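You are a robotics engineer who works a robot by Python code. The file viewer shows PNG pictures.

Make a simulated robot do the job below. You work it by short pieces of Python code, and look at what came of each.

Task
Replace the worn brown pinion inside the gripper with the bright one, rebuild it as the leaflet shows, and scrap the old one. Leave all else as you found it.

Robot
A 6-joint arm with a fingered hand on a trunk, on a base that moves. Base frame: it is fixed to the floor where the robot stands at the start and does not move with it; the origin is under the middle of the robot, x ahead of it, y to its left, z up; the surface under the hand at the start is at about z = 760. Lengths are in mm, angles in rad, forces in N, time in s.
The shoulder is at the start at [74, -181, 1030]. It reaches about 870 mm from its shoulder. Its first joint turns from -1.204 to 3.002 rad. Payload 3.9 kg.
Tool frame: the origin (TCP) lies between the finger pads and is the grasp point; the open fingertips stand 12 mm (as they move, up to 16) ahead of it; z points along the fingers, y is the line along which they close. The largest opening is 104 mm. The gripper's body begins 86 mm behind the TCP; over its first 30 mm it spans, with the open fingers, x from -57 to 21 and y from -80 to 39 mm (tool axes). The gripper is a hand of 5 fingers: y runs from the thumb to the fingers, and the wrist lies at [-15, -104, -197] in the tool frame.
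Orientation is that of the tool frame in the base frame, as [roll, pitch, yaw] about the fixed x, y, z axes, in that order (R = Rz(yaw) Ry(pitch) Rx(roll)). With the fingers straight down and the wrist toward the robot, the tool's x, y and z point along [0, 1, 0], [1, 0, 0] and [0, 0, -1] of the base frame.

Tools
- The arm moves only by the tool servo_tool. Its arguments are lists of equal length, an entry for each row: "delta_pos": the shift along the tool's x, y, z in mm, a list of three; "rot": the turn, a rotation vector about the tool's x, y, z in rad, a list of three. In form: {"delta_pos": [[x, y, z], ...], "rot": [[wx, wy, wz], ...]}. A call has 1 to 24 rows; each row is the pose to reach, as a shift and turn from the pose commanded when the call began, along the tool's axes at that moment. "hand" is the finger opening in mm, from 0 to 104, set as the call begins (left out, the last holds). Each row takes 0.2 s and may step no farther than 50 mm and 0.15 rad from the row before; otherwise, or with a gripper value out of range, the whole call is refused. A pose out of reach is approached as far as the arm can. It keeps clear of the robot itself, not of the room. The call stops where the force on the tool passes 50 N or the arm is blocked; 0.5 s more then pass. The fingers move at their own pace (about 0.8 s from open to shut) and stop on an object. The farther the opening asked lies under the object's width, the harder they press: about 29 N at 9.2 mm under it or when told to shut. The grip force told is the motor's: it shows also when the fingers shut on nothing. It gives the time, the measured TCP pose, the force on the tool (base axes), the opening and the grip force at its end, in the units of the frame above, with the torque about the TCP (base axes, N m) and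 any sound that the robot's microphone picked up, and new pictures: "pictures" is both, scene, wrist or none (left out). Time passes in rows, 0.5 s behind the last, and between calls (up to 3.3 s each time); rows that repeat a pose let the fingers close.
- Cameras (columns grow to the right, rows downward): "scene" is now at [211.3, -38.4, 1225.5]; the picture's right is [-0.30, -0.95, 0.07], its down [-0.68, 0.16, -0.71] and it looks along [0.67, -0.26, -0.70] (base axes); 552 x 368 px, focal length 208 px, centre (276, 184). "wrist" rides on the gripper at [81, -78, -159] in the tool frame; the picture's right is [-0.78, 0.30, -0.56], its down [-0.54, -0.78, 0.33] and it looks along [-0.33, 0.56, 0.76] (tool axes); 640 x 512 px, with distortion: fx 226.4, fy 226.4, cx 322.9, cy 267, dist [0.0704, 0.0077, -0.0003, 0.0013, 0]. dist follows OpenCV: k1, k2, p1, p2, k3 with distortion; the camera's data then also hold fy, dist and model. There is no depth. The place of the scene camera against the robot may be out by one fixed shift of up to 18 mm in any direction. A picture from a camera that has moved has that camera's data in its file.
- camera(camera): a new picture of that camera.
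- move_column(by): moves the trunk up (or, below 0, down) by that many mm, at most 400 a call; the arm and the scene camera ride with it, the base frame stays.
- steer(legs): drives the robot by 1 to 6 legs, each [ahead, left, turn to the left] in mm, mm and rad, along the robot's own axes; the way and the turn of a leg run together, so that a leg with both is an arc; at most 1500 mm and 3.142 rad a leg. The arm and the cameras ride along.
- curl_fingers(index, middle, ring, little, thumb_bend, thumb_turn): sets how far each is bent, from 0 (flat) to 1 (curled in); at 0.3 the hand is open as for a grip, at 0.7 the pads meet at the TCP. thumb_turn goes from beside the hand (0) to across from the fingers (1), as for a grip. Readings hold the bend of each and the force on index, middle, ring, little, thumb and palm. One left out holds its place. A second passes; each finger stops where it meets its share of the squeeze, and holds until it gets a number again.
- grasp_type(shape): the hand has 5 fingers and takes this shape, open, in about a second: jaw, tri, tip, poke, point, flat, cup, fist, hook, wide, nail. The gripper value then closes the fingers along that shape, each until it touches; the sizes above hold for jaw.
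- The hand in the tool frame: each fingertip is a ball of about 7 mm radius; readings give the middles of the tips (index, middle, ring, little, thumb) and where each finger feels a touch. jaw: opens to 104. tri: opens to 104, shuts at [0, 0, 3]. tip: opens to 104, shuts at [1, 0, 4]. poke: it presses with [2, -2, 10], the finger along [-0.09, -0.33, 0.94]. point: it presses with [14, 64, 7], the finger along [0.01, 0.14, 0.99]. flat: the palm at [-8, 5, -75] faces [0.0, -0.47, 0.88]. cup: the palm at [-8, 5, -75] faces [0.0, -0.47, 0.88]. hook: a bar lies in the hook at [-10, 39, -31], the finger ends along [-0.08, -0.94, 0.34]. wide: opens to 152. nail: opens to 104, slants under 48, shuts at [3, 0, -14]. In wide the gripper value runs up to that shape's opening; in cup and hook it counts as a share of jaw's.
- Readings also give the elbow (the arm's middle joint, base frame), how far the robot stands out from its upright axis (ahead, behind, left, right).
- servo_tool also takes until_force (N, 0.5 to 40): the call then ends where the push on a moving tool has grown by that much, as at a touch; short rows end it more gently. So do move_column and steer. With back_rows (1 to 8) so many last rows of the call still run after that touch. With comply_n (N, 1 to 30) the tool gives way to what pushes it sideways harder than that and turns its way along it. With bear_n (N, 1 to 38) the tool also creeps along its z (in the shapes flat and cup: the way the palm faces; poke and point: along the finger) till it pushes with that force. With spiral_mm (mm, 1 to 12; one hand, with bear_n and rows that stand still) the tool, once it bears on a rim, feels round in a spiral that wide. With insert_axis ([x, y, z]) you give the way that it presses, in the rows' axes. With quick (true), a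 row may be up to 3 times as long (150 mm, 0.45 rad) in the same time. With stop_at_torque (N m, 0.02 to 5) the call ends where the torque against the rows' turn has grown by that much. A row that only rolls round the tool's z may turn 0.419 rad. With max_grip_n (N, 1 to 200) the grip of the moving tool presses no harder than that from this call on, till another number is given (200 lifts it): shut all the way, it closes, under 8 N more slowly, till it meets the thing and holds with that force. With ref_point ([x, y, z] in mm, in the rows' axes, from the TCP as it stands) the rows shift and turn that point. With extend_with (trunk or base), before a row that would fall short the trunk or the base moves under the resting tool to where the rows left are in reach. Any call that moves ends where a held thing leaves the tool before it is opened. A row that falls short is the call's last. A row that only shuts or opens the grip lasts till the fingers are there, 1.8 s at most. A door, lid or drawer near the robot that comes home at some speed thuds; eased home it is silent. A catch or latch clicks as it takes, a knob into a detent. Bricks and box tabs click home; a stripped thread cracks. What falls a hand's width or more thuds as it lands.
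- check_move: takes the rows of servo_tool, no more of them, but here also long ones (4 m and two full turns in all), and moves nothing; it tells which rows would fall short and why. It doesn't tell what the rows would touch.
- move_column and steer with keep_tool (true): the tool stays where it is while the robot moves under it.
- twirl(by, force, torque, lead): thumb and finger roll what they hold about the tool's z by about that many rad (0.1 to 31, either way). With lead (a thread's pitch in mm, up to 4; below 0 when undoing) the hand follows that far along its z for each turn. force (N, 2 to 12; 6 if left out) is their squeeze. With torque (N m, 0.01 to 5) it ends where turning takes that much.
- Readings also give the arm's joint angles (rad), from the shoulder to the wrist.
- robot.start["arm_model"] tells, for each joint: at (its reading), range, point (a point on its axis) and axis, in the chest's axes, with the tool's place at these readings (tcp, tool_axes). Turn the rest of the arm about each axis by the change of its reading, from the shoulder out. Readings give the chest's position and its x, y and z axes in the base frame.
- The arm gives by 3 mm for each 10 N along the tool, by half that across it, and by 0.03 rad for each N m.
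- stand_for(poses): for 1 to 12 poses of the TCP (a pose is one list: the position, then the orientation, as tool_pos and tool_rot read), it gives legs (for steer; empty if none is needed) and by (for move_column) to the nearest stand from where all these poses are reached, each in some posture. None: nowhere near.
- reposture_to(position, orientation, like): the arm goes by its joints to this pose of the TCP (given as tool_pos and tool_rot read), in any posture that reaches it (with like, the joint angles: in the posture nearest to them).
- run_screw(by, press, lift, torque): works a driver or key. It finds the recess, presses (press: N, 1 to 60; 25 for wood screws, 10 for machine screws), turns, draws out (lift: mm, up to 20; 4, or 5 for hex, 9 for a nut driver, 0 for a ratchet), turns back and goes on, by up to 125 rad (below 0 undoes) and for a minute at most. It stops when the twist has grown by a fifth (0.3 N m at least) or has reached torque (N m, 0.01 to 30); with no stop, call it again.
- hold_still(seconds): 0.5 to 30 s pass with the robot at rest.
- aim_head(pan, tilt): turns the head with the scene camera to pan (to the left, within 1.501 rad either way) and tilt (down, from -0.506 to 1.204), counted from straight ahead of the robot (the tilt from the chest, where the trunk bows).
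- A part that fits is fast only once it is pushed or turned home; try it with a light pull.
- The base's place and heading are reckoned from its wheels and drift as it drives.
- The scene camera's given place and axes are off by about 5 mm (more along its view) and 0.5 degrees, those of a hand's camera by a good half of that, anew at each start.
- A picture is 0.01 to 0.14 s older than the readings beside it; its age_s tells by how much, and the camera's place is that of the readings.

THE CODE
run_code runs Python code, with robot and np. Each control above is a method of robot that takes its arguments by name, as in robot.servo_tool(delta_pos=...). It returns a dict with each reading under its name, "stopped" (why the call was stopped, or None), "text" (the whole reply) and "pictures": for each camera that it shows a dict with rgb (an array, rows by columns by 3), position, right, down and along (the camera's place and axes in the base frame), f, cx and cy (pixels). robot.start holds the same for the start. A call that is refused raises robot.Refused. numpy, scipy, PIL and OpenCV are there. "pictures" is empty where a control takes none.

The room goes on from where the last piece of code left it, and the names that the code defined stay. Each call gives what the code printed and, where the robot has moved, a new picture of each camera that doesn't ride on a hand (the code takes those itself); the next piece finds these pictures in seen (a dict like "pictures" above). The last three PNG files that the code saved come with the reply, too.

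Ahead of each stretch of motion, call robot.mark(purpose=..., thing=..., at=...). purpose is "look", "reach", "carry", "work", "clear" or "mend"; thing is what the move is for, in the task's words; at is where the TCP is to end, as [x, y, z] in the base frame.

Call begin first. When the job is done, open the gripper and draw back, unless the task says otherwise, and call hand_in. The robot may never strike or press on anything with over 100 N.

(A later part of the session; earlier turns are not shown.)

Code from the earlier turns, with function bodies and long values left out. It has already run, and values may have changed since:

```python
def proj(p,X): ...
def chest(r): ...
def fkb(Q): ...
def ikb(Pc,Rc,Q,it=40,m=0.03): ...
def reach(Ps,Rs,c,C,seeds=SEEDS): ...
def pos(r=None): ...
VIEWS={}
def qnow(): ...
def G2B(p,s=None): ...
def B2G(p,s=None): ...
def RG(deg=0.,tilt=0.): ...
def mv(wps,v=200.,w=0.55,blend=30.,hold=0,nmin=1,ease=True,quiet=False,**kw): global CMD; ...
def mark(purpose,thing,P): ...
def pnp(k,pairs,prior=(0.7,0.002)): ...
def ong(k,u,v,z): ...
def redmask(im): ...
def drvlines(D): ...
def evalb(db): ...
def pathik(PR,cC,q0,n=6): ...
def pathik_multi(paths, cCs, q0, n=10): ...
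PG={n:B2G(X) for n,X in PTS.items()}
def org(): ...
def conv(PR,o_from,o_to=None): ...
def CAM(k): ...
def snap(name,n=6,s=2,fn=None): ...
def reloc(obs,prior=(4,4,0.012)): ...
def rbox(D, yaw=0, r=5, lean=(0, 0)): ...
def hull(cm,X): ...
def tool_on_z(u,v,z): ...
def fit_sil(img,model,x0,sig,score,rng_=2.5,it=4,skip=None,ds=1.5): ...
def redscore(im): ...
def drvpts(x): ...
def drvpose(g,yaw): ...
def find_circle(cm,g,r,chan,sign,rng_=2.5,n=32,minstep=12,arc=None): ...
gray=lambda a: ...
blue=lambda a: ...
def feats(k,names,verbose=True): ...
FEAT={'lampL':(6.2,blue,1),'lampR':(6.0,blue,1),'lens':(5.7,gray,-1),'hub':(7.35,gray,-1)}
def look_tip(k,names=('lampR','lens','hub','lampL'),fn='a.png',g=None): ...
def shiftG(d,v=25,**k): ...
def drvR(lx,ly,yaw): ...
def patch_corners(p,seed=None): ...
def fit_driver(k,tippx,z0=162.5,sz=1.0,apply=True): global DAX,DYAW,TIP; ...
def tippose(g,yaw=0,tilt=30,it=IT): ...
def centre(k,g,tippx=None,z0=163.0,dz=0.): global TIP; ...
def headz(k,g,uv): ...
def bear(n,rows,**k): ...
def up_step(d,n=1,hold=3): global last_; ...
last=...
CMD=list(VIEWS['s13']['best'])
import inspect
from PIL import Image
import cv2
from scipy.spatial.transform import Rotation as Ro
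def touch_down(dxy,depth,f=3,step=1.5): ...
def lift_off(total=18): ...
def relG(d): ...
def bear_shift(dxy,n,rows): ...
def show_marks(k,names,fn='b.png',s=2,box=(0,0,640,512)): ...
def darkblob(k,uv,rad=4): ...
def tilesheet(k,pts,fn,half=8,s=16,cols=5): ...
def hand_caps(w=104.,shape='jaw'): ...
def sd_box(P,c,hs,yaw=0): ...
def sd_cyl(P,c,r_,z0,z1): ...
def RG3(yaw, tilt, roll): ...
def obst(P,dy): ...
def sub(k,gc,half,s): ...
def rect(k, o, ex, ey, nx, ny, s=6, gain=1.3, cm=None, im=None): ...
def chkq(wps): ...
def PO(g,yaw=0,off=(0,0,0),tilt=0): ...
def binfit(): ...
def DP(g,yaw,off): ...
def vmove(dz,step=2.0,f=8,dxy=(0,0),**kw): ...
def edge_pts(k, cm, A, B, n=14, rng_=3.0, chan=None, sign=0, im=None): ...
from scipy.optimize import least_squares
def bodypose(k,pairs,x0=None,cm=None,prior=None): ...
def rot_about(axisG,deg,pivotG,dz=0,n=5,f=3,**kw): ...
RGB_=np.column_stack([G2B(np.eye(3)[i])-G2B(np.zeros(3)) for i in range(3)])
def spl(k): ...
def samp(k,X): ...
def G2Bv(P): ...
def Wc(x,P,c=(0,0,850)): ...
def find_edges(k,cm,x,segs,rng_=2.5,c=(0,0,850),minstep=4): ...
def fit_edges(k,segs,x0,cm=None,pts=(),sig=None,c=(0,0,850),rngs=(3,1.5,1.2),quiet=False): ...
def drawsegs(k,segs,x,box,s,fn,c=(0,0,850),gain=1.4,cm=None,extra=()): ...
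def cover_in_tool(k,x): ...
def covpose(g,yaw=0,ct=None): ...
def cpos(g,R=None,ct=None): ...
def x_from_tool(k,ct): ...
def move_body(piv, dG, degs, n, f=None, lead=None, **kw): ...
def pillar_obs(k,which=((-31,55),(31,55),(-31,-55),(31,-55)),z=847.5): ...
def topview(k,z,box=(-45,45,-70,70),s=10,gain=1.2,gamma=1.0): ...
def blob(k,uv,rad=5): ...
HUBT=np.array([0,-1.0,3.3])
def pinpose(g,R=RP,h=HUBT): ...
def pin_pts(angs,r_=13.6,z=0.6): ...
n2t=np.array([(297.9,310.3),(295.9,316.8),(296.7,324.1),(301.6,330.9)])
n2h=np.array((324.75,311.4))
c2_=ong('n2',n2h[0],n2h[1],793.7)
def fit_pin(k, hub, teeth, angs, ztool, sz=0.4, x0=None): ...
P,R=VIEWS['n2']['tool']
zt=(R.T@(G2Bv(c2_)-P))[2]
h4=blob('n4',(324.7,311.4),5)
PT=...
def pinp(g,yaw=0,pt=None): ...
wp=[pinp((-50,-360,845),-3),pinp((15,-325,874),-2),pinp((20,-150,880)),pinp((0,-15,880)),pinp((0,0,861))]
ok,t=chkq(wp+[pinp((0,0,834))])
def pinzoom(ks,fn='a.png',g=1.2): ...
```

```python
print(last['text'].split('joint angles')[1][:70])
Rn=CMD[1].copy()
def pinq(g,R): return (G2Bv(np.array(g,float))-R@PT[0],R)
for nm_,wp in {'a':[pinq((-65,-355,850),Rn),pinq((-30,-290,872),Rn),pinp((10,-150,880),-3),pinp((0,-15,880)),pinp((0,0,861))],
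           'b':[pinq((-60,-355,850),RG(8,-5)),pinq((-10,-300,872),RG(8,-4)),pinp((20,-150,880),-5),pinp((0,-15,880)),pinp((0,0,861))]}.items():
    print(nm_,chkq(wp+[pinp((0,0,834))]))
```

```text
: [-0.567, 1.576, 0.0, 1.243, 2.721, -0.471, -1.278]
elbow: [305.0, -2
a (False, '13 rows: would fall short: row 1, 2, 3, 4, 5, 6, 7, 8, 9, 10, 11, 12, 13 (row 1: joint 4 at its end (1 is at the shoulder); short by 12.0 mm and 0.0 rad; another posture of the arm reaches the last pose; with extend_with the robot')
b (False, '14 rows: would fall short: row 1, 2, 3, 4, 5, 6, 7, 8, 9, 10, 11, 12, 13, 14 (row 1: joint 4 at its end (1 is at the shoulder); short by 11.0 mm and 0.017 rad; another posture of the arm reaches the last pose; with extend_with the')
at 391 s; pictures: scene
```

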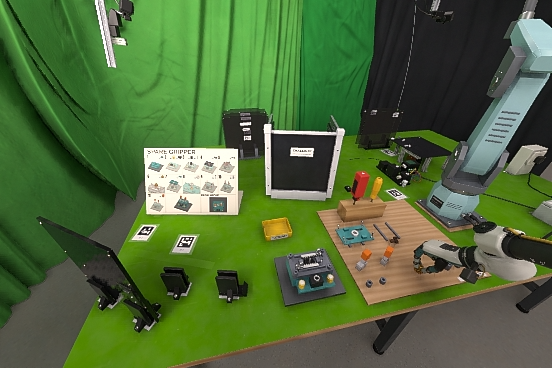

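```python
for k in ['p5','p6','p7','n1','n2','n4']: print(k,np.round(VIEWS[k]['q'],2))
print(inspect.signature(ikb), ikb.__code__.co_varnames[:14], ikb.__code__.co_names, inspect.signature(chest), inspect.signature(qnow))
c_,C_=chest(last); print(c_,np.round(C_,3),qnow())
def trace(wps,q0=None,step=10):
    q=np.array(qnow() if q0 is None else q0,float); P0,R0=CMD[0],CMD[1]; out=[]
    for P,R in wps:
        n=max(1,int(np.linalg.norm(P-P0)/step),int(np.linalg.norm(Ro.from_matrix(R0.T@R).as_rotvec())/0.03))
        rv=Ro.from_matrix(R0.T@R).as_rotvec()
        for i in range(1,n+1):
            Pi=P0+(P-P0)*i/n; Ri=R0@Ro.from_rotvec(rv*i/n).as_matrix()
            Q,e=reach([Pi],[Ri],c_,C_,seeds=q[None]); q=Q[0]; out.append(np.r_[B2G(Pi),q,e[0]])
        P0,R0=P,R
    return np.array(out)
np.set_printoptions(suppress=True,linewidth=160)
o=trace([pinq((-76,-363,830),Rn),pinq((-30,-290,872),Rn),pinp((10,-150,880),-3),pinp((0,0,870))],step=15); print(np.round(o,2))
```

```text
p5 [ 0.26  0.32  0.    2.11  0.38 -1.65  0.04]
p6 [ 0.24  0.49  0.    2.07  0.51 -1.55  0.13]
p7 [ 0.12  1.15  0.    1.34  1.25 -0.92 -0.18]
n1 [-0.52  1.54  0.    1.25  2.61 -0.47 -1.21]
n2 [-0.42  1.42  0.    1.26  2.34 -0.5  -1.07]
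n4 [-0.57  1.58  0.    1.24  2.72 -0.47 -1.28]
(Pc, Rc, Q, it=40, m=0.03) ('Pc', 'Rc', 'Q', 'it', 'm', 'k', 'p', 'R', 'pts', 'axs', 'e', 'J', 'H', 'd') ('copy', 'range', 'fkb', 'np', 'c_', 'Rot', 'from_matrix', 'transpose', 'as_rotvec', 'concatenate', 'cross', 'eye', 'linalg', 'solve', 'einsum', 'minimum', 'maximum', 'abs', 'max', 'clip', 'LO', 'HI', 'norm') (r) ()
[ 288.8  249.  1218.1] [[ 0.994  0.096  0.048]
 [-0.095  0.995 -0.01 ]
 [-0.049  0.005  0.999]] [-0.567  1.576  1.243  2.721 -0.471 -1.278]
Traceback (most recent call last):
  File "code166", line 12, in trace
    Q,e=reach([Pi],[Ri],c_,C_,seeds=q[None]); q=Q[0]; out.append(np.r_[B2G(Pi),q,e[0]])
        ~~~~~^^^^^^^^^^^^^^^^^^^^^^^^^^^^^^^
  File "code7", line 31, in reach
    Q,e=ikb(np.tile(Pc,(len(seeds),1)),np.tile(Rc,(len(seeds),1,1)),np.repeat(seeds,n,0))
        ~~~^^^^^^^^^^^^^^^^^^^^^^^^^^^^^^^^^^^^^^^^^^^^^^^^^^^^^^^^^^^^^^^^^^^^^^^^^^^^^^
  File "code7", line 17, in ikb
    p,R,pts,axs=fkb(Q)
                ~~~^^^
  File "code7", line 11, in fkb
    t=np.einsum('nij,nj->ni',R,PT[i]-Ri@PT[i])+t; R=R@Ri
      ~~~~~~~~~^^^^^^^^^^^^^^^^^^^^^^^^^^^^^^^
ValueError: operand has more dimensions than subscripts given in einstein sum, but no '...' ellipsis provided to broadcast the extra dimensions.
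at 391 s; pictures: none, as the robot has not moved
```

```python
PIN=PT
am=robot.start['arm_model']; idx=[0,1,3,4,5,6]
PT=np.array(am['point'])[idx]
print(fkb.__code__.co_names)
p_,R_,_,_=fkb(np.array([qnow()])); print(C_@p_[0]+c_, C_.T@p_[0]+c_, pos())
def pinp(g,yaw=0,pt=None):
    pt=pt or PIN
    R=RGB_@Ro.from_euler('z',yaw,degrees=True).as_matrix()@pt[1].T
    return (G2Bv(np.array(g,float))-R@pt[0],R)
def pinq(g,R): return (G2Bv(np.array(g,float))-R@PIN[0],R)
def trace(wps,q0=None,step=10):
    q=np.array(qnow() if q0 is None else q0,float); P0,R0=CMD[0],CMD[1]; out=[]
    for P,R in wps:
        n=max(1,int(np.linalg.norm(P-P0)/step),int(np.linalg.norm(Ro.from_matrix(R0.T@R).as_rotvec())/0.03))
        rv=Ro.from_matrix(R0.T@R).as_rotvec()
        for i in range(1,n+1):
            Pi=P0+(P-P0)*i/n; Ri=R0@Ro.from_rotvec(rv*i/n).as_matrix()
            Q,e=reach(np.array([Pi]),np.array([Ri]),c_,C_,seeds=q[None]); q=Q[0]; out.append(np.r_[B2G(Pi),q,e[0]])
        P0,R0=P,R
    return np.array(out)
o=trace([pinq((-76,-363,830),Rn),pinq((-30,-290,872),Rn),pinp((10,-150,880),-3),pinp((0,0,870))],step=15); print(np.round(o,2))
```

```text
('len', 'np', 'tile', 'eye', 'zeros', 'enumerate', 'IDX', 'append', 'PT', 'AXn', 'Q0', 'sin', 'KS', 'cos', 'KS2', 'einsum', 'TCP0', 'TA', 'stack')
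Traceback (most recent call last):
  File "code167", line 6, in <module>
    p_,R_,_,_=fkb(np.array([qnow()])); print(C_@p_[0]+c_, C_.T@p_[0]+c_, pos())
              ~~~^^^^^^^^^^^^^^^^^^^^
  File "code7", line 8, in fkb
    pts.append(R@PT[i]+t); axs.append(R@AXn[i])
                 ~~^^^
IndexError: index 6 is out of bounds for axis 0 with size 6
at 391 s; pictures: none, as the robot has not moved
```

```python
PT=np.array(am['point'])
p_,R_,_,_=fkb(np.array([qnow()])); print(C_@p_[0]+c_, C_.T@p_[0]+c_, pos())
def pinp(g,yaw=0,pt=None):
    pt=pt or PIN
    R=RGB_@Ro.from_euler('z',yaw,degrees=True).as_matrix()@pt[1].T
    return (G2Bv(np.array(g,float))-R@pt[0],R)
def pinq(g,R): return (G2Bv(np.array(g,float))-R@PIN[0],R)
def trace(wps,q0=None,step=10):
    q=np.array(qnow() if q0 is None else q0,float); P0,R0=CMD[0],CMD[1]; out=[]
    for P,R in wps:
        n=max(1,int(np.linalg.norm(P-P0)/step),int(np.linalg.norm(Ro.from_matrix(R0.T@R).as_rotvec())/0.03))
        rv=Ro.from_matrix(R0.T@R).as_rotvec()
        for i in range(1,n+1):
            Pi=P0+(P-P0)*i/n; Ri=R0@Ro.from_rotvec(rv*i/n).as_matrix()
            Q,e=reach(np.array([Pi]),np.array([Ri]),c_,C_,seeds=q[None]); q=Q[0]; out.append(np.r_[B2G(Pi),q,e[0]])
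        P0,R0=P,R
    return np.array(out)
o=trace([pinq((-76,-363,830),Rn),pinq((-30,-290,872),Rn),pinp((10,-150,880),-3),pinp((0,0,870))],step=15); print(np.round(o,2))
```

```text
[ 603.01722021 -408.2631855   817.78536607] [ 759.61808866 -338.27006818  865.3697725 ] [ 604.3 -410.2  813.4]
[[ -76.66 -363.54  834.47   -0.72    1.72    1.15    2.83   -0.54   -1.49   67.02]
 [ -76.5  -363.93  854.55   -0.77    1.79    1.09    2.83   -0.6    -1.57  103.98]
 [ -68.83 -351.76  861.55   -0.65    1.77    1.24    2.83   -0.47   -1.37   43.25]
 [ -61.16 -339.6   868.55   -0.48    1.65    1.35    2.43   -0.46   -1.03   36.35]
 [ -53.5  -327.43  875.55   -0.5     1.68    1.38    2.43   -0.44   -0.99   34.86]
 [ -45.83 -315.26  882.55   -0.52    1.74    1.39    2.43   -0.44   -1.06   56.86]
 [ -38.16 -303.1   889.55   -0.47    1.7     1.47    2.37   -0.38   -0.78   29.16]
 [ -30.5  -290.93  896.55   -0.47    1.74    1.49    2.43   -0.37   -0.8    33.31]
 [ -26.08 -275.24  897.44   -0.49    1.76    1.56    2.29   -0.31   -0.64   29.3 ]
 [ -21.65 -259.54  898.33   -0.52    1.81    1.6     2.37   -0.25   -0.67   32.8 ]
 [ -17.23 -243.85  899.22   -0.56    1.86    1.63    2.43   -0.2    -0.7    30.37]
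 [ -12.81 -228.15  900.11   -0.62    1.99    1.58    2.83   -0.2    -1.19   53.28]
 [  -8.39 -212.46  901.     -0.67    2.04    1.54    2.83   -0.21   -1.38  102.89]
 [  -3.97 -196.77  901.89   -0.67    2.09    1.57    2.83   -0.17   -1.49  133.67]
 [   0.46 -181.07  902.78   -0.66    2.13    1.63    2.83   -0.11   -1.43  129.13]
 [   4.88 -165.38  903.67   -0.68    2.18    1.64    2.83   -0.1    -1.5   153.06]
 [   9.3  -149.69  904.56   -0.68    2.28    1.66    2.83   -0.05   -1.75  226.49]
 [   8.3  -134.69  903.56   -0.67    2.23    1.83    2.83    0.11   -1.18   85.2 ]
 [   7.3  -119.69  902.56   -0.69    2.26    1.89    2.83    0.18   -1.01   53.4 ]
 [   6.3  -104.7   901.56   -0.71    2.31    1.94    2.83    0.24   -0.89   34.81]
 [   5.29  -89.7   900.56   -0.73    2.36    1.98    2.83    0.3    -0.79   22.61]
 [   4.29  -74.7   899.56   -0.75    2.42    2.01    2.83    0.36   -0.7    14.39]
 [   3.29  -59.71  898.56   -0.78    2.49    2.04    2.83    0.41   -0.62    8.93]
 [   2.29  -44.71  897.56   -0.8     2.54    2.07    2.83    0.46   -0.55    2.87]
 [   1.29  -29.72  896.56   -0.82    2.54    2.09    2.83    0.51   -0.49   20.83]
 [   0.29  -14.72  895.56   -0.84    2.54    2.11    2.83    0.57   -0.42   41.07]
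 [  -0.72    0.28  894.56   -0.87    2.54    2.13    2.83    0.62   -0.36   61.15]]
at 391 s; pictures: none, as the robot has not moved
```

```python
wp=[pinq((-50,-363,800),RG(11,-3)),pinq((0,-355,835),RG(5,0)),pinq((22,-325,873),RG(5,0)),pinq((22,-180,880),RG(14,-2)),pinp((0,-15,880)),pinp((0,0,861))]
o=trace(wp,step=20); print(np.round(o,2))
print(chkq(wp+[pinp((0,0,834))]))
```

```text
[[ -67.51 -363.29  817.78   -0.43    1.48    1.29    2.31   -0.49   -0.96    0.  ]
 [ -58.2  -363.43  821.16   -0.35    1.43    1.32    2.06   -0.52   -0.75    0.  ]
 [ -48.88 -363.57  824.54   -0.26    1.37    1.33    1.85   -0.59   -0.6     0.  ]
 [ -31.81 -360.9   836.18   -0.13    1.3     1.33    1.64   -0.69   -0.45    0.  ]
 [ -14.74 -358.23  847.82    0.      1.23    1.32    1.46   -0.81   -0.35    0.  ]
 [   2.33 -355.57  859.46    0.14    1.15    1.3     1.32   -0.93   -0.29    0.  ]
 [  13.33 -340.57  878.46    0.17    1.15    1.35    1.27   -0.97   -0.22    0.  ]
 [  24.33 -325.57  897.46    0.22    1.14    1.4     1.22   -1.03   -0.16    0.  ]
 [  24.22 -304.83  898.46    0.17    1.15    1.48    1.21   -1.     -0.11    0.  ]
 [  24.11 -284.09  899.47    0.13    1.16    1.55    1.2    -0.99   -0.06    0.  ]
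 [  24.   -263.35  900.48    0.1     1.16    1.62    1.17   -0.98   -0.01    0.  ]
 [  23.89 -242.62  901.49    0.08    1.15    1.68    1.14   -0.98    0.03    0.  ]
 [  23.78 -221.88  902.5     0.08    1.13    1.73    1.11   -1.      0.06    0.  ]
 [  23.67 -201.14  903.51    0.08    1.1     1.78    1.07   -1.02    0.08    0.  ]
 [  23.56 -180.4   904.52    0.09    1.06    1.83    1.03   -1.06    0.1     0.  ]
 [  20.53 -159.69  904.53    0.08    1.03    1.89    0.97   -1.08    0.13    0.  ]
 [  17.49 -138.98  904.53    0.08    0.99    1.94    0.92   -1.1     0.15    0.  ]
 [  14.46 -118.27  904.54    0.08    0.93    1.99    0.86   -1.14    0.16    0.  ]
 [  11.42  -97.56  904.54    0.09    0.87    2.03    0.8    -1.19    0.16    0.  ]
 [   8.39  -76.85  904.55    0.1     0.79    2.07    0.73   -1.25    0.14    0.  ]
 [   5.35  -56.14  904.55    0.12    0.7     2.11    0.67   -1.31    0.12    0.  ]
 [   2.32  -35.43  904.56    0.13    0.6     2.14    0.6    -1.37    0.08    0.  ]
 [  -0.72  -14.72  904.56    0.15    0.5     2.17    0.53   -1.42    0.03    0.  ]
 [  -0.72    0.28  885.56    0.14    0.39    2.14    0.45   -1.43   -0.04    0.  ]]
(True, '')
at 391 s; pictures: scene
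```

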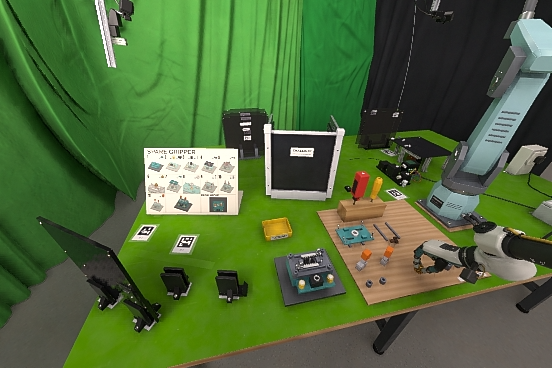

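```python
mv(wp,v=150,blend=18)
snap('n5',n=12)
ob=feats('n5',('lampR','lens')); po=pillar_obs('n5',((-31,55),(31,55),(-31,-55)))
pnp('n5',ob+po,prior=(2,0.004))
pinzoom(['n4','n5'])
Image.fromarray(topview('n5',847.5,gain=1.1,gamma=0.7)).save('b.png')
```

```text
t396.2 G[ -1.2   0.3 886.7] err [-0.5  0.   1.1] [ 6. -4. -6.] F[ 0.6 -0.2 -1.4] M[-0.    0.01 -0.04] w4.0 gf3.6 ff[1.4, 2.9, 0.0, 0.1, 3.5, 0.0]
   extra: {'touch': [[5.0, 3.5, 5.0], [-5.8, 3.0, 4.6], None, None, [0.0, -7.0, 4.1]]}
   n5 lampR (array([ 0.31, -0.89]), np.float64(6.02), 0.13, 26)
   n5 lens (array([ 0.08, -1.25]), np.float64(5.74), 0.12, 32)
   pillar (-31, 55) [-0.39 -1.12]
   pillar (31, 55) [-1.16  2.98]
   pillar (-31, -55) [-0.5  -0.68]
n5 d [-1.68  0.27  2.88] [  7.6 -13.3   3.8] res 1.82 G [ -2.17   0.84 890.29]
at 396 s; pictures: scene, a.png, b.png
```

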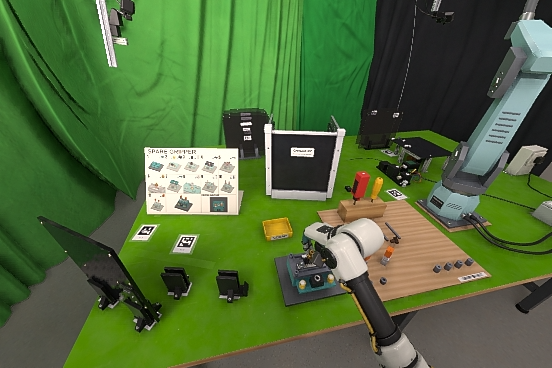

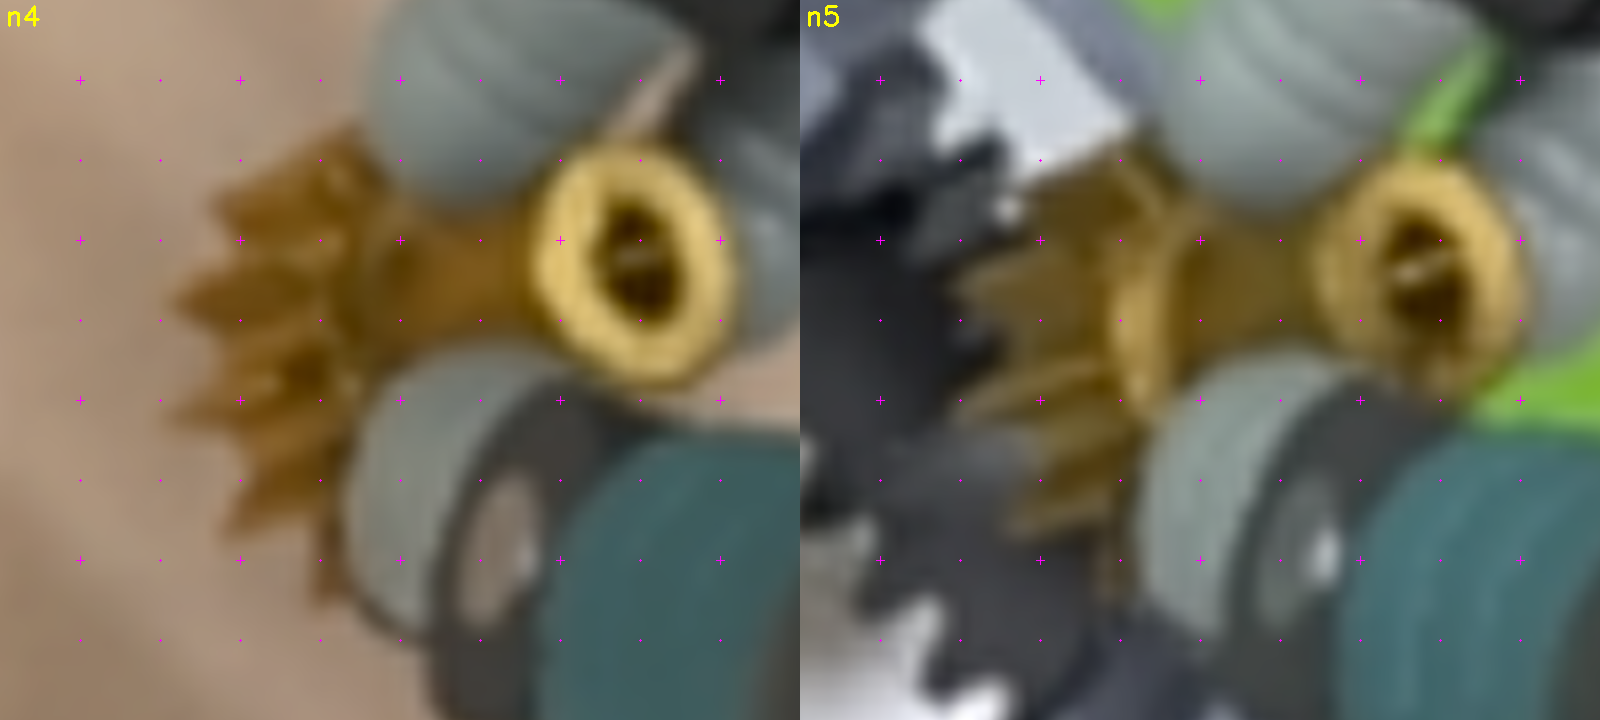

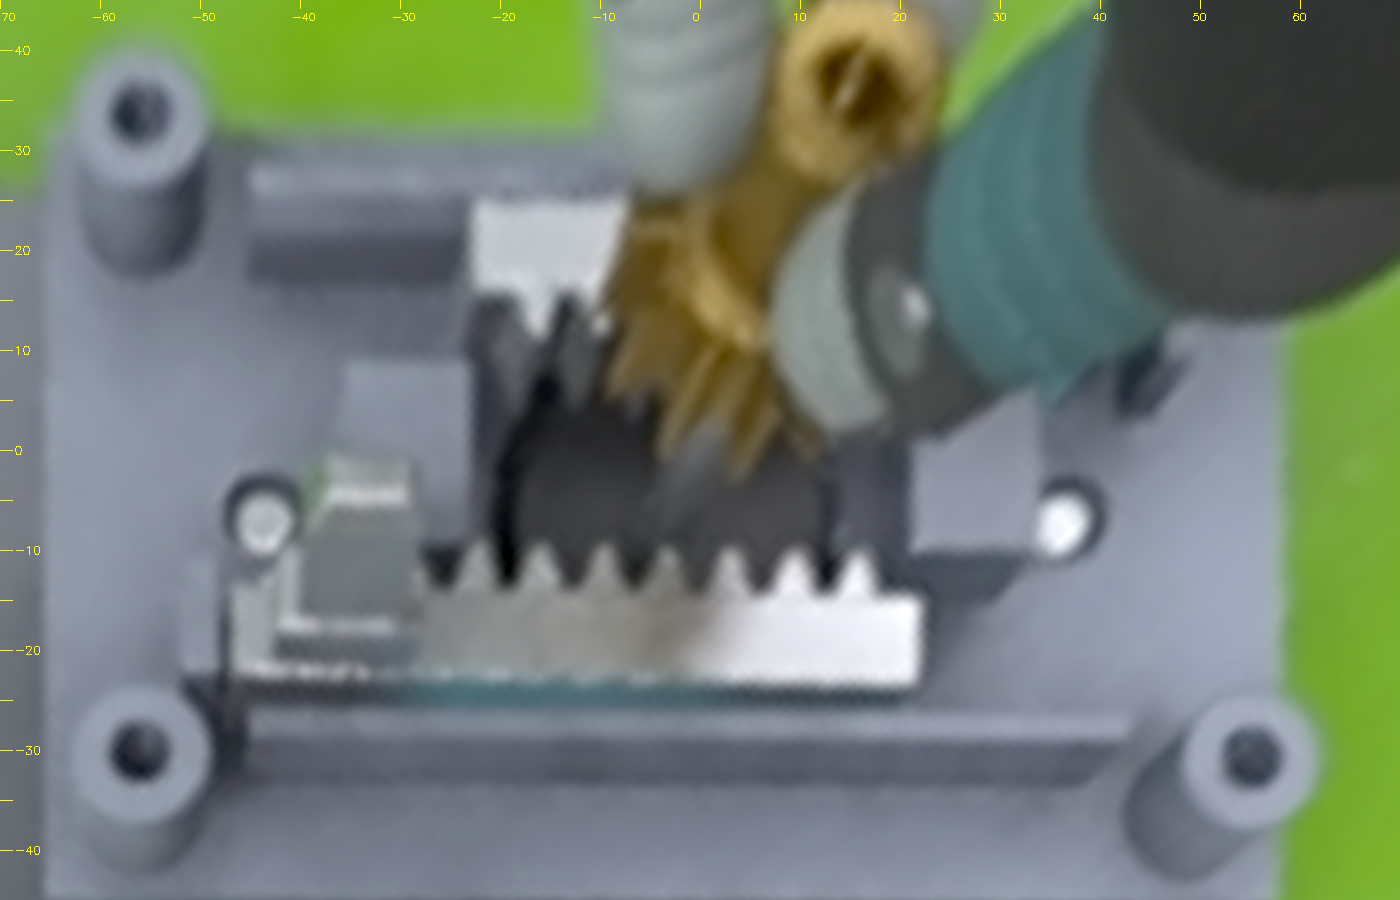

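```python
for nm_,p in {'pNL':(-31,55),'pFL':(31,55),'pNR':(-31,-55),'pFR':(31,-55)}.items():
    PG[nm_]=np.array([p[0],p[1],847.5]); FEAT[nm_]=(2.8,FEAT['lens'][1],-1)
def locate(k,names=('lampR','lens','pNL','pFL','pNR'),prior=(2,0.004),extra=()):
    VIEWS[k].pop('best',None)
    ob=feats(k,names); pnp(k,ob+list(extra),prior=prior); 
    cm=CAM(k); print('   resid',[np.round(u-np.ravel(proj(cm,G2B(g))),2).tolist() for g,u in ob])
    return ob
for k in ['p3','p5','p6','n5']: locate(k)
h5=np.array([(1425-800)/16+285,275/16+295]); print(h5)
t5=np.array([((1020-800)/16+285-1.3,200/16+295+0.3),((950-800)/16+285,288/16+295),((945-800)/16+285,417/16+295),((1008-800)/16+285,535/16+295),((1108-800)/16+285,600/16+295)])
x5_,PIN5=fit_pin('n5',h5,t5[1:],[120,150,180,210],zt+1.0,sz=0.7)
```

```text
p3 lampR (array([-0.34, -0.06]), np.float64(5.99), 0.13, 27)
   p3 lens (array([-0.74, -0.45]), np.float64(5.82), 0.12, 32)
   p3 pNL (array([-0.8, -1. ]), np.float64(3.01), 0.02, 32)
   p3 pFL (array([-0.27, -0.56]), np.float64(3.0), 0.12, 32)
   p3 pNR (array([-0.84,  0.03]), np.float64(3.06), 0.06, 32)
p3 d [ 0.1  -0.79 -0.52] [-0.7 -1.1  2.4] res 0.38 G [ -0.22   0.31 861.03]
   resid [[0.34, 0.02], [0.06, -0.04], [-0.12, -0.21], [0.07, 0.08], [-0.38, 0.17]]
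   p5 lampR (array([ 0.06, -0.1 ]), np.float64(6.2), 0.24, 32)
   p5 lens (array([ 0.22, -0.61]), np.float64(5.75), 0.11, 32)
   p5 pNL (array([ 0.17, -0.57]), np.float64(2.99), 0.02, 32)
   p5 pFL (array([ 0.23, -0.12]), np.float64(2.92), 0.01, 32)
   p5 pNR (array([-0.34, -0.32]), np.float64(3.02), 0.06, 32)
p5 d [-0.35  0.03  0.09] [-0.7 -1.1  2.2] res 0.29 G [ -0.6    0.67 897.13]
   resid [[0.12, 0.27], [0.17, -0.13], [-0.05, -0.14], [0.03, 0.08], [-0.29, -0.06]]
   p6 lampR (array([-0.72,  0.24]), np.float64(6.1), 0.07, 32)
   p6 lens (array([-0.98, -0.22]), np.float64(5.83), 0.09, 32)
   p6 pNL (array([-0.93, -0.6 ]), np.float64(2.99), 0.01, 32)
   p6 pFL (array([-0.35, -0.18]), np.float64(2.94), 0.0, 32)
   p6 pNR (array([-1.05,  0.08]), np.float64(3.08), 0.02, 32)
p6 d [ 0.29 -0.57 -0.12] [-0.8 -0.8  2.7] res 0.32 G [ 10.47 -39.05 897.75]
   resid [[0.23, 0.16], [0.05, -0.07], [-0.1, -0.18], [0.11, 0.11], [-0.32, 0.0]]
   n5 lampR (array([ 0.31, -0.89]), np.float64(6.02), 0.13, 26)
   n5 lens (array([ 0.08, -1.25]), np.float64(5.74), 0.12, 32)
   n5 pNL (array([ 0.07, -1.18]), np.float64(3.0), 0.03, 32)
   n5 pFL (array([ 0.24, -0.64]), np.float64(2.95), 0.03, 32)
   n5 pNR (array([-0.36, -0.93]), np.float64(3.06), 0.01, 32)
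n5 d [-0.57 -0.44 -0.32] [-0.6 -0.9  1.4] res 0.36 G [ -0.95   0.36 887.09]
   resid [[0.32, 0.17], [0.01, -0.08], [-0.09, -0.14], [0.11, 0.1], [-0.36, -0.04]]
[324.0625 312.1875]
n5 bottom [ -0.11   0.96 861.99] deg [ 2.3 -2.2  0.9] sd [0.8 0.7 1.7] rms 0.35 top in tool [-0.45 -0.15 -1.37]
at 396 s; pictures: none, as the robot has not moved
```

```python
mark('work','bright pinion',pinp((0,0,835.6))[0])
r=move_body((-0.11,0.96,862.0),(0.1,-0.9,-19),(-1.8,1.7,-0.5),12,f=2.2,lead=3)
snap('n6',n=10); locate('n6')
pinzoom(['n5','n6'])
Image.fromarray(topview('n6',847.5,gain=1.1,gamma=0.7)).save('b.png')
```

```text
t398.1 G[  0.1   0.7 880.4] F[ 0.1 -0.6 -0.8] M[-0.01 -0.03 -0.02] w4.1 gf4.3 ff[1.5, 3.0, 0.1, 0.1, 3.9, 0.0]  STOPPED: stopped in row 7: the force on the tool changed by as much as was asked; the commanded pose now lies on the row's line, as far along as the tool got
   extra: {'touch': [[4.6, 2.8, 4.2], [-5.2, 3.6, 4.1], None, None, [0.5, -7.1, 3.7]], 'stopped in row 7': "the force on the tool changed by as much as was asked; the commanded pose now lies on the row's line, as far along as the tool got"}
   n6 lampR (array([-0.71,  0.65]), np.float64(6.2), 0.13, 29)
   n6 lens (array([-0.98, -0.09]), np.float64(5.81), 0.12, 32)
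   n6 pNL (array([-1.03, -0.51]), np.float64(3.05), 0.03, 32)
   n6 pFL (array([-0.46, -0.21]), np.float64(3.04), 0.01, 32)
   n6 pNR (array([-1.09,  0.05]), np.float64(3.05), 0.11, 32)
n6 d [ 0.49 -0.75 -0.29] [-1.  -1.4  1.7] res 0.38 G [  0.52   0.34 879.83]
   resid [[0.24, 0.32], [0.09, -0.11], [-0.1, -0.14], [0.11, 0.1], [-0.38, -0.17]]
at 398 s; pictures: scene, a.png, b.png
```

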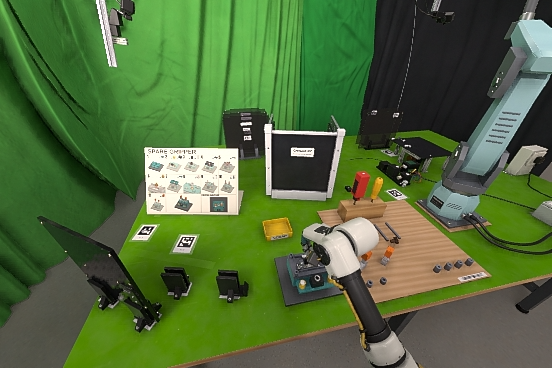

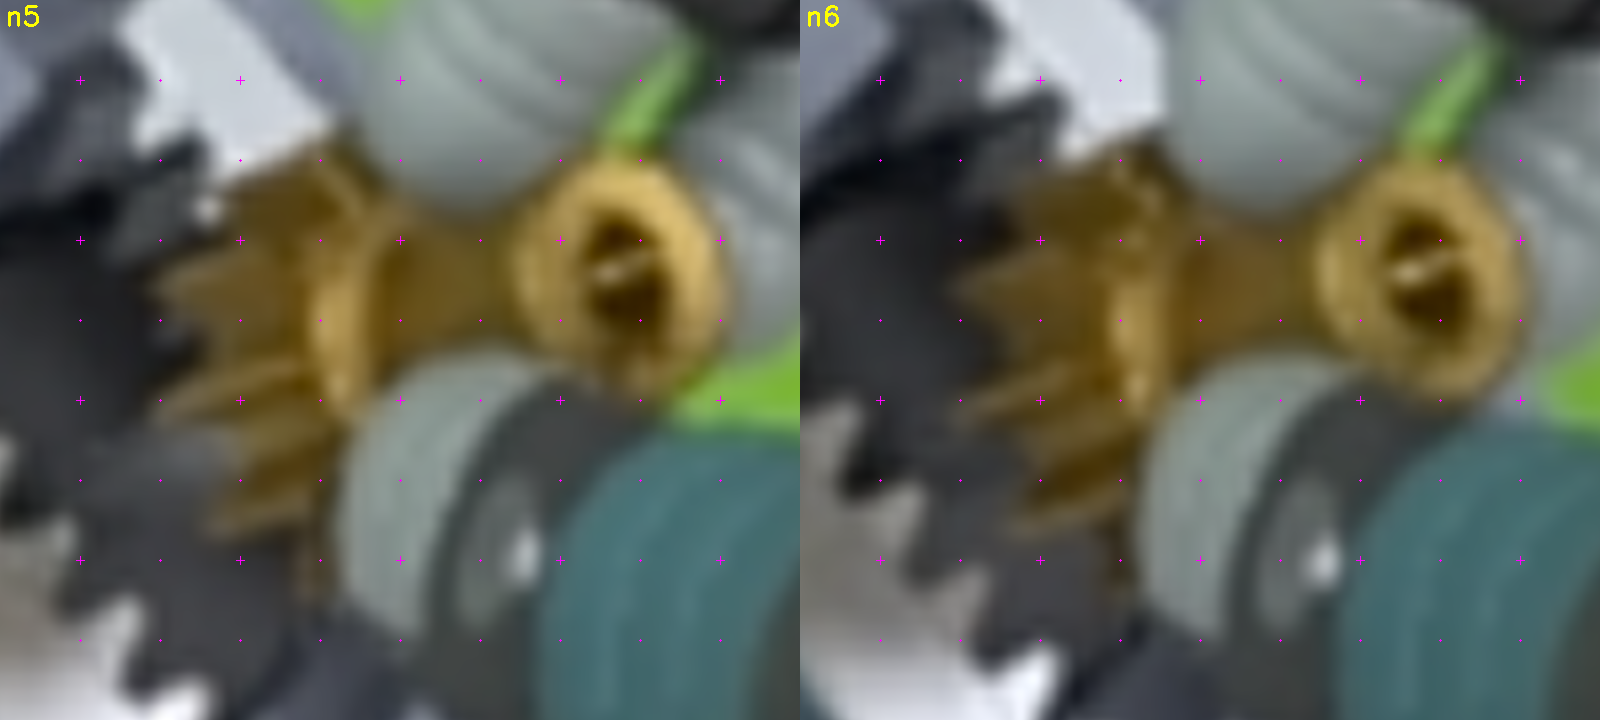

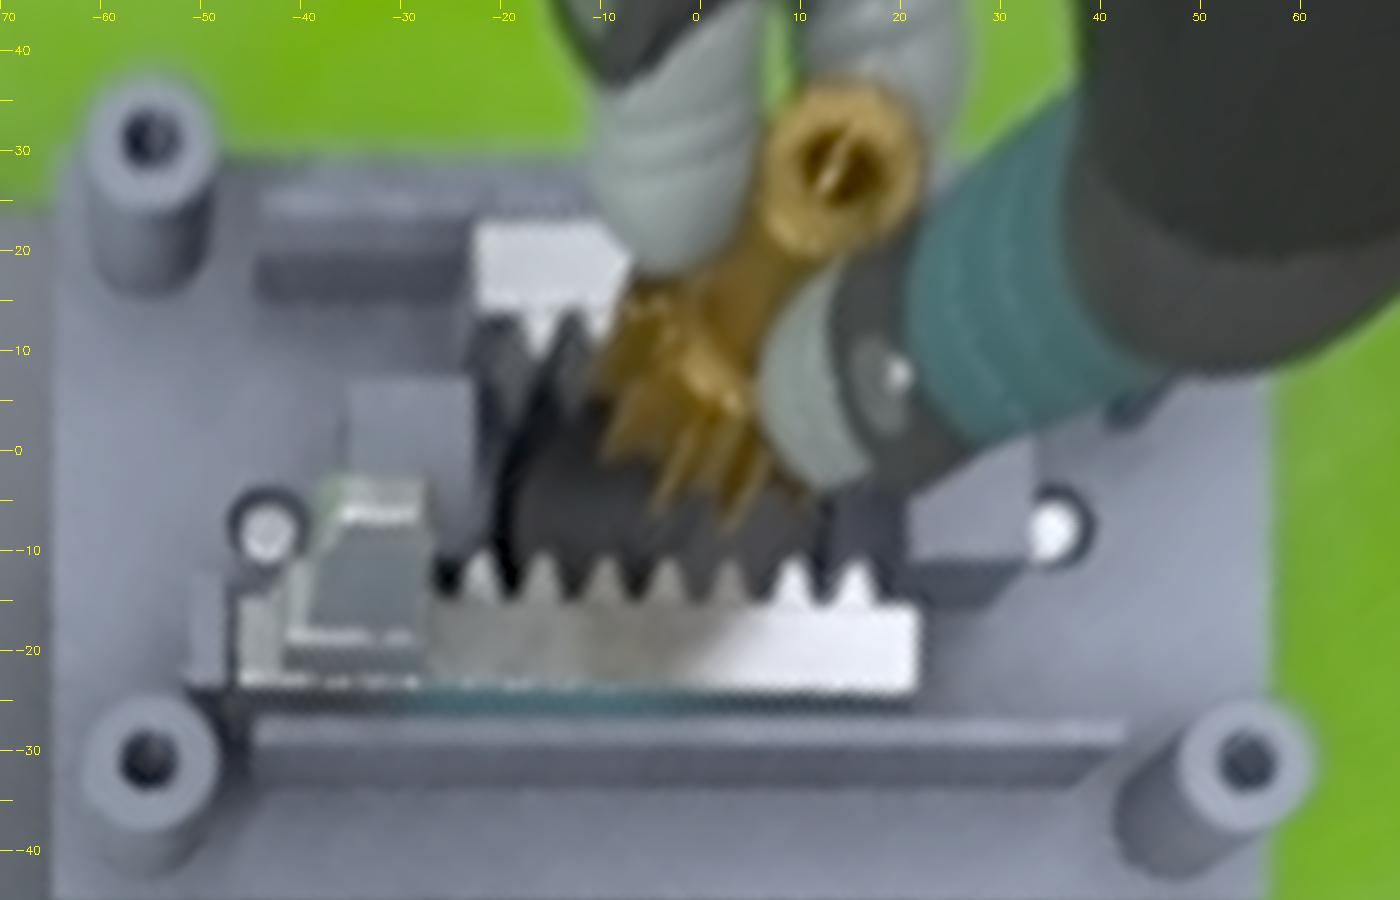

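```python
zs=np.arange(848,858,.1); d=[np.linalg.norm(ong('p6',263.0,302.7,z)[:2]) for z in zs]; print('shaft top',zs[np.argmin(d)],min(d))
h6=np.array([324.2,312.2]); t6=np.array([((948-800)/16+285,290/16+295),((947-800)/16+285,420/16+295),((1008-800)/16+285,537/16+295),((1108-800)/16+285,600/16+295)])
for zz in (0.5,1.0,1.5):
    x6_,PIN6=fit_pin('n6',h6,t6,[120,150,180,210],zt+zz,sz=0.1)
```

```text
shaft top 852.7000000000011 0.46013832820404227
n6 bottom [  0.49   0.18 854.72] deg [0.8 0.  1.2] sd [0.8 0.6 1.7] rms 0.32 top in tool [-0.58 -0.09 -1.36]
n6 bottom [  0.74   0.04 854.26] deg [0.9 0.3 1.1] sd [0.8 0.6 1.7] rms 0.33 top in tool [-0.86  0.16 -0.86]
n6 bottom [  0.99  -0.1  853.8 ] deg [1.  0.6 1.1] sd [0.8 0.6 1.7] rms 0.35 top in tool [-1.13  0.41 -0.36]
at 398 s; pictures: none, as the robot has not moved
```

```python
r=move_body((0.7,0.05,854.3),(-0.7,0,-12),(-0.6,-0.3,-0.5),10,f=3,lead=1)
snap('n7',n=10); locate('n7')
pinzoom(['n6','n7'])
Image.fromarray(topview('n7',847.5,gain=1.1,gamma=0.7)).save('b.png')
```

```text
t400.6 G[ -0.4   1.4 869. ] err [0.3 0.4 0.6] [ 2. -0.  6.] F[ 0.1  1.2 -0.5] M[0.01 0.02 0.03] w4.1 gf3.5 ff[1.5, 2.9, 0.0, 0.0, 3.7, 0.1]
   extra: {'touch': [[5.2, 3.2, 3.7], [-5.0, 3.4, 4.4], None, None, [0.6, -6.7, 3.8]]}
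   n7 lampR (array([-0.59, -1.76]), np.float64(6.69), 0.24, 29)
   n7 lens (array([ 0.52, -2.01]), np.float64(5.77), 0.13, 32)
   n7 pNL (array([ 0.53, -2.01]), np.float64(3.03), 0.1, 32)
   n7 pFL (array([ 0.67, -1.32]), np.float64(2.91), 0.12, 32)
   n7 pNR (array([ 0.05, -1.37]), np.float64(3.05), 0.02, 32)
n7 d [-0.89 -0.58 -0.59] [-3.   1.2  4.2] res 0.47 G [ -0.91   0.56 868.62]
   resid [[-0.47, 0.02], [0.35, 0.03], [-0.03, -0.09], [0.07, -0.01], [0.1, 0.02]]
at 401 s; pictures: scene, a.png, b.png
```

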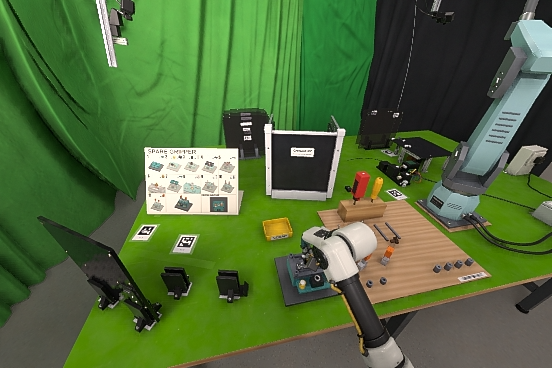

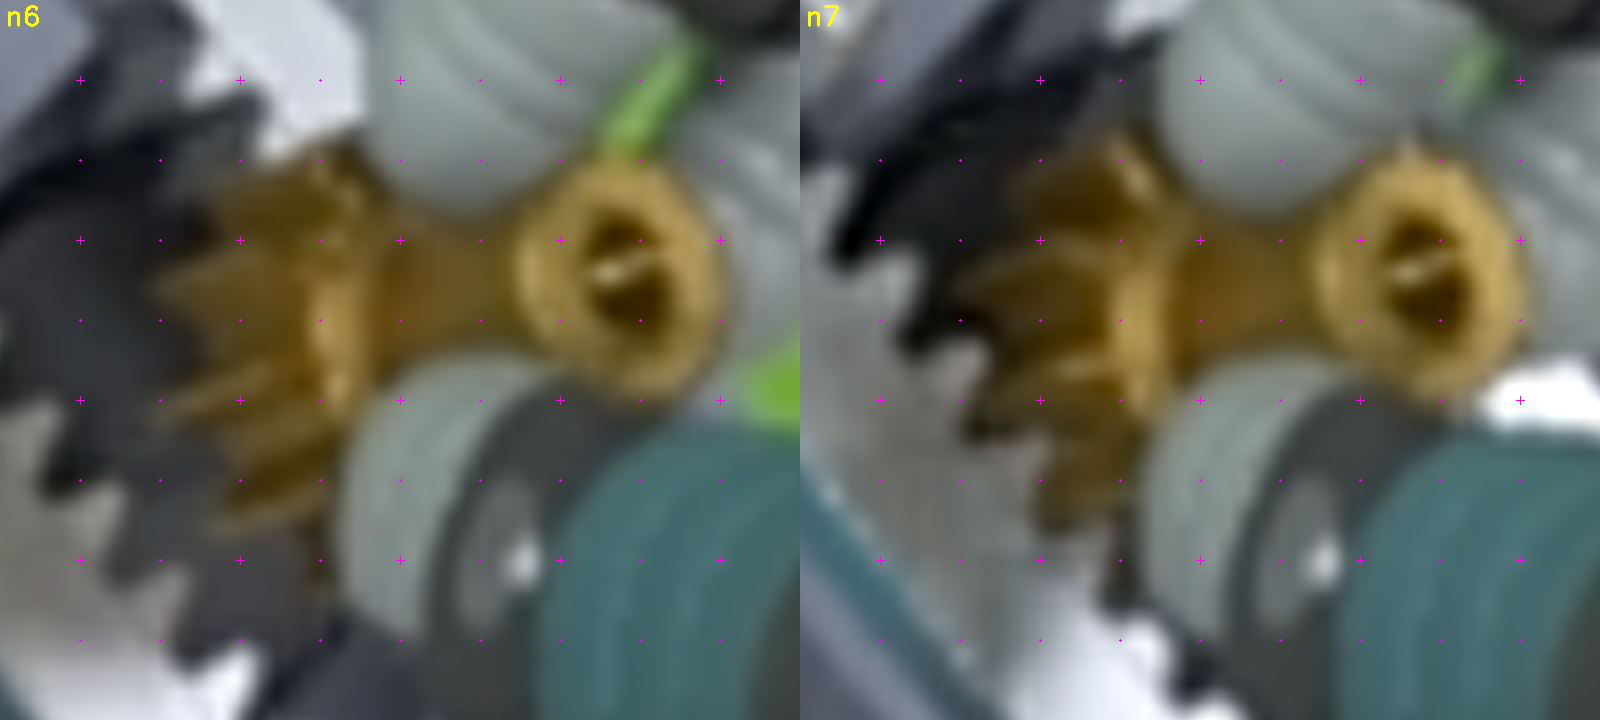

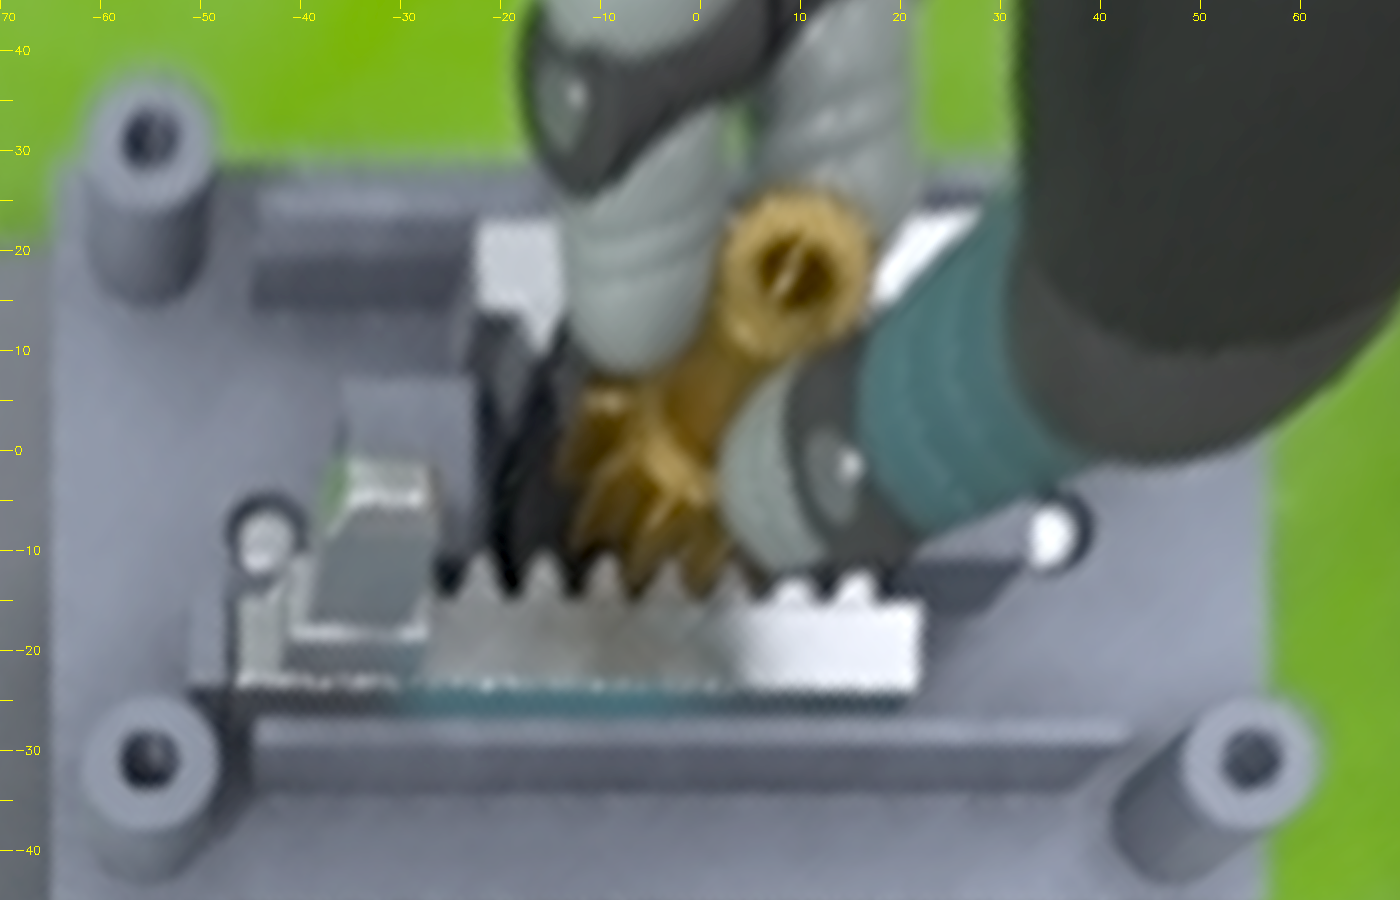

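```python
r=vmove(-10.5,1.3,3.2,dxy=(0.3,-0.2))
snap('n8',n=10); locate('n8',('lens','pNL','pFL','pNR'))
def hubz(k,uv):
    zs=np.arange(855,875,.1); d=[np.linalg.norm(ong(k,uv[0],uv[1],z)[:2]) for z in zs]; return zs[np.argmin(d)],round(min(d),2)
pinzoom(['n7','n8'])
print(hubz('n8',(324.2,312.2)), hubz('p3',(323.4,312.7)))
```

```text
t402.8 G[ -0.5   1.4 862.4] F[ 0.  -0.6  0.1] M[ 0.01 -0.01  0.03] w4.1 gf4.1 ff[1.5, 3.4, 0.0, 0.0, 4.2, 0.0]  STOPPED: stopped in row 9: the force on the tool changed by as much as was asked; the commanded pose now lies on the row's line, as far along as the tool got
   extra: {'touch': [[4.7, 2.7, 3.2], [-5.1, 3.1, 3.9], None, None, [-0.6, -6.9, 4.2]], 'stopped in row 9': "the force on the tool changed by as much as was asked; the commanded pose now lies on the row's line, as far along as the tool got"}
   n8 lens (array([-1.42, -0.83]), np.float64(5.85), 0.13, 32)
   n8 pNL (array([-1.37, -1.13]), np.float64(3.04), 0.01, 32)
   n8 pFL (array([-0.82, -0.62]), np.float64(2.97), 0.02, 32)
   n8 pNR (array([-1.52, -0.44]), np.float64(3.04), 0.03, 32)
n8 d [ 0.13 -1.14  0.23] [-1.6 -0.2  2.4] res 0.17 G [ -0.87   0.93 862.2 ]
   resid [[0.17, 0.02], [-0.1, -0.16], [0.06, 0.07], [-0.17, 0.08]]
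(np.float64(862.6000000000017), np.float64(0.04)) (np.float64(861.2000000000014), np.float64(0.51))
at 403 s; pictures: scene, a.png
```

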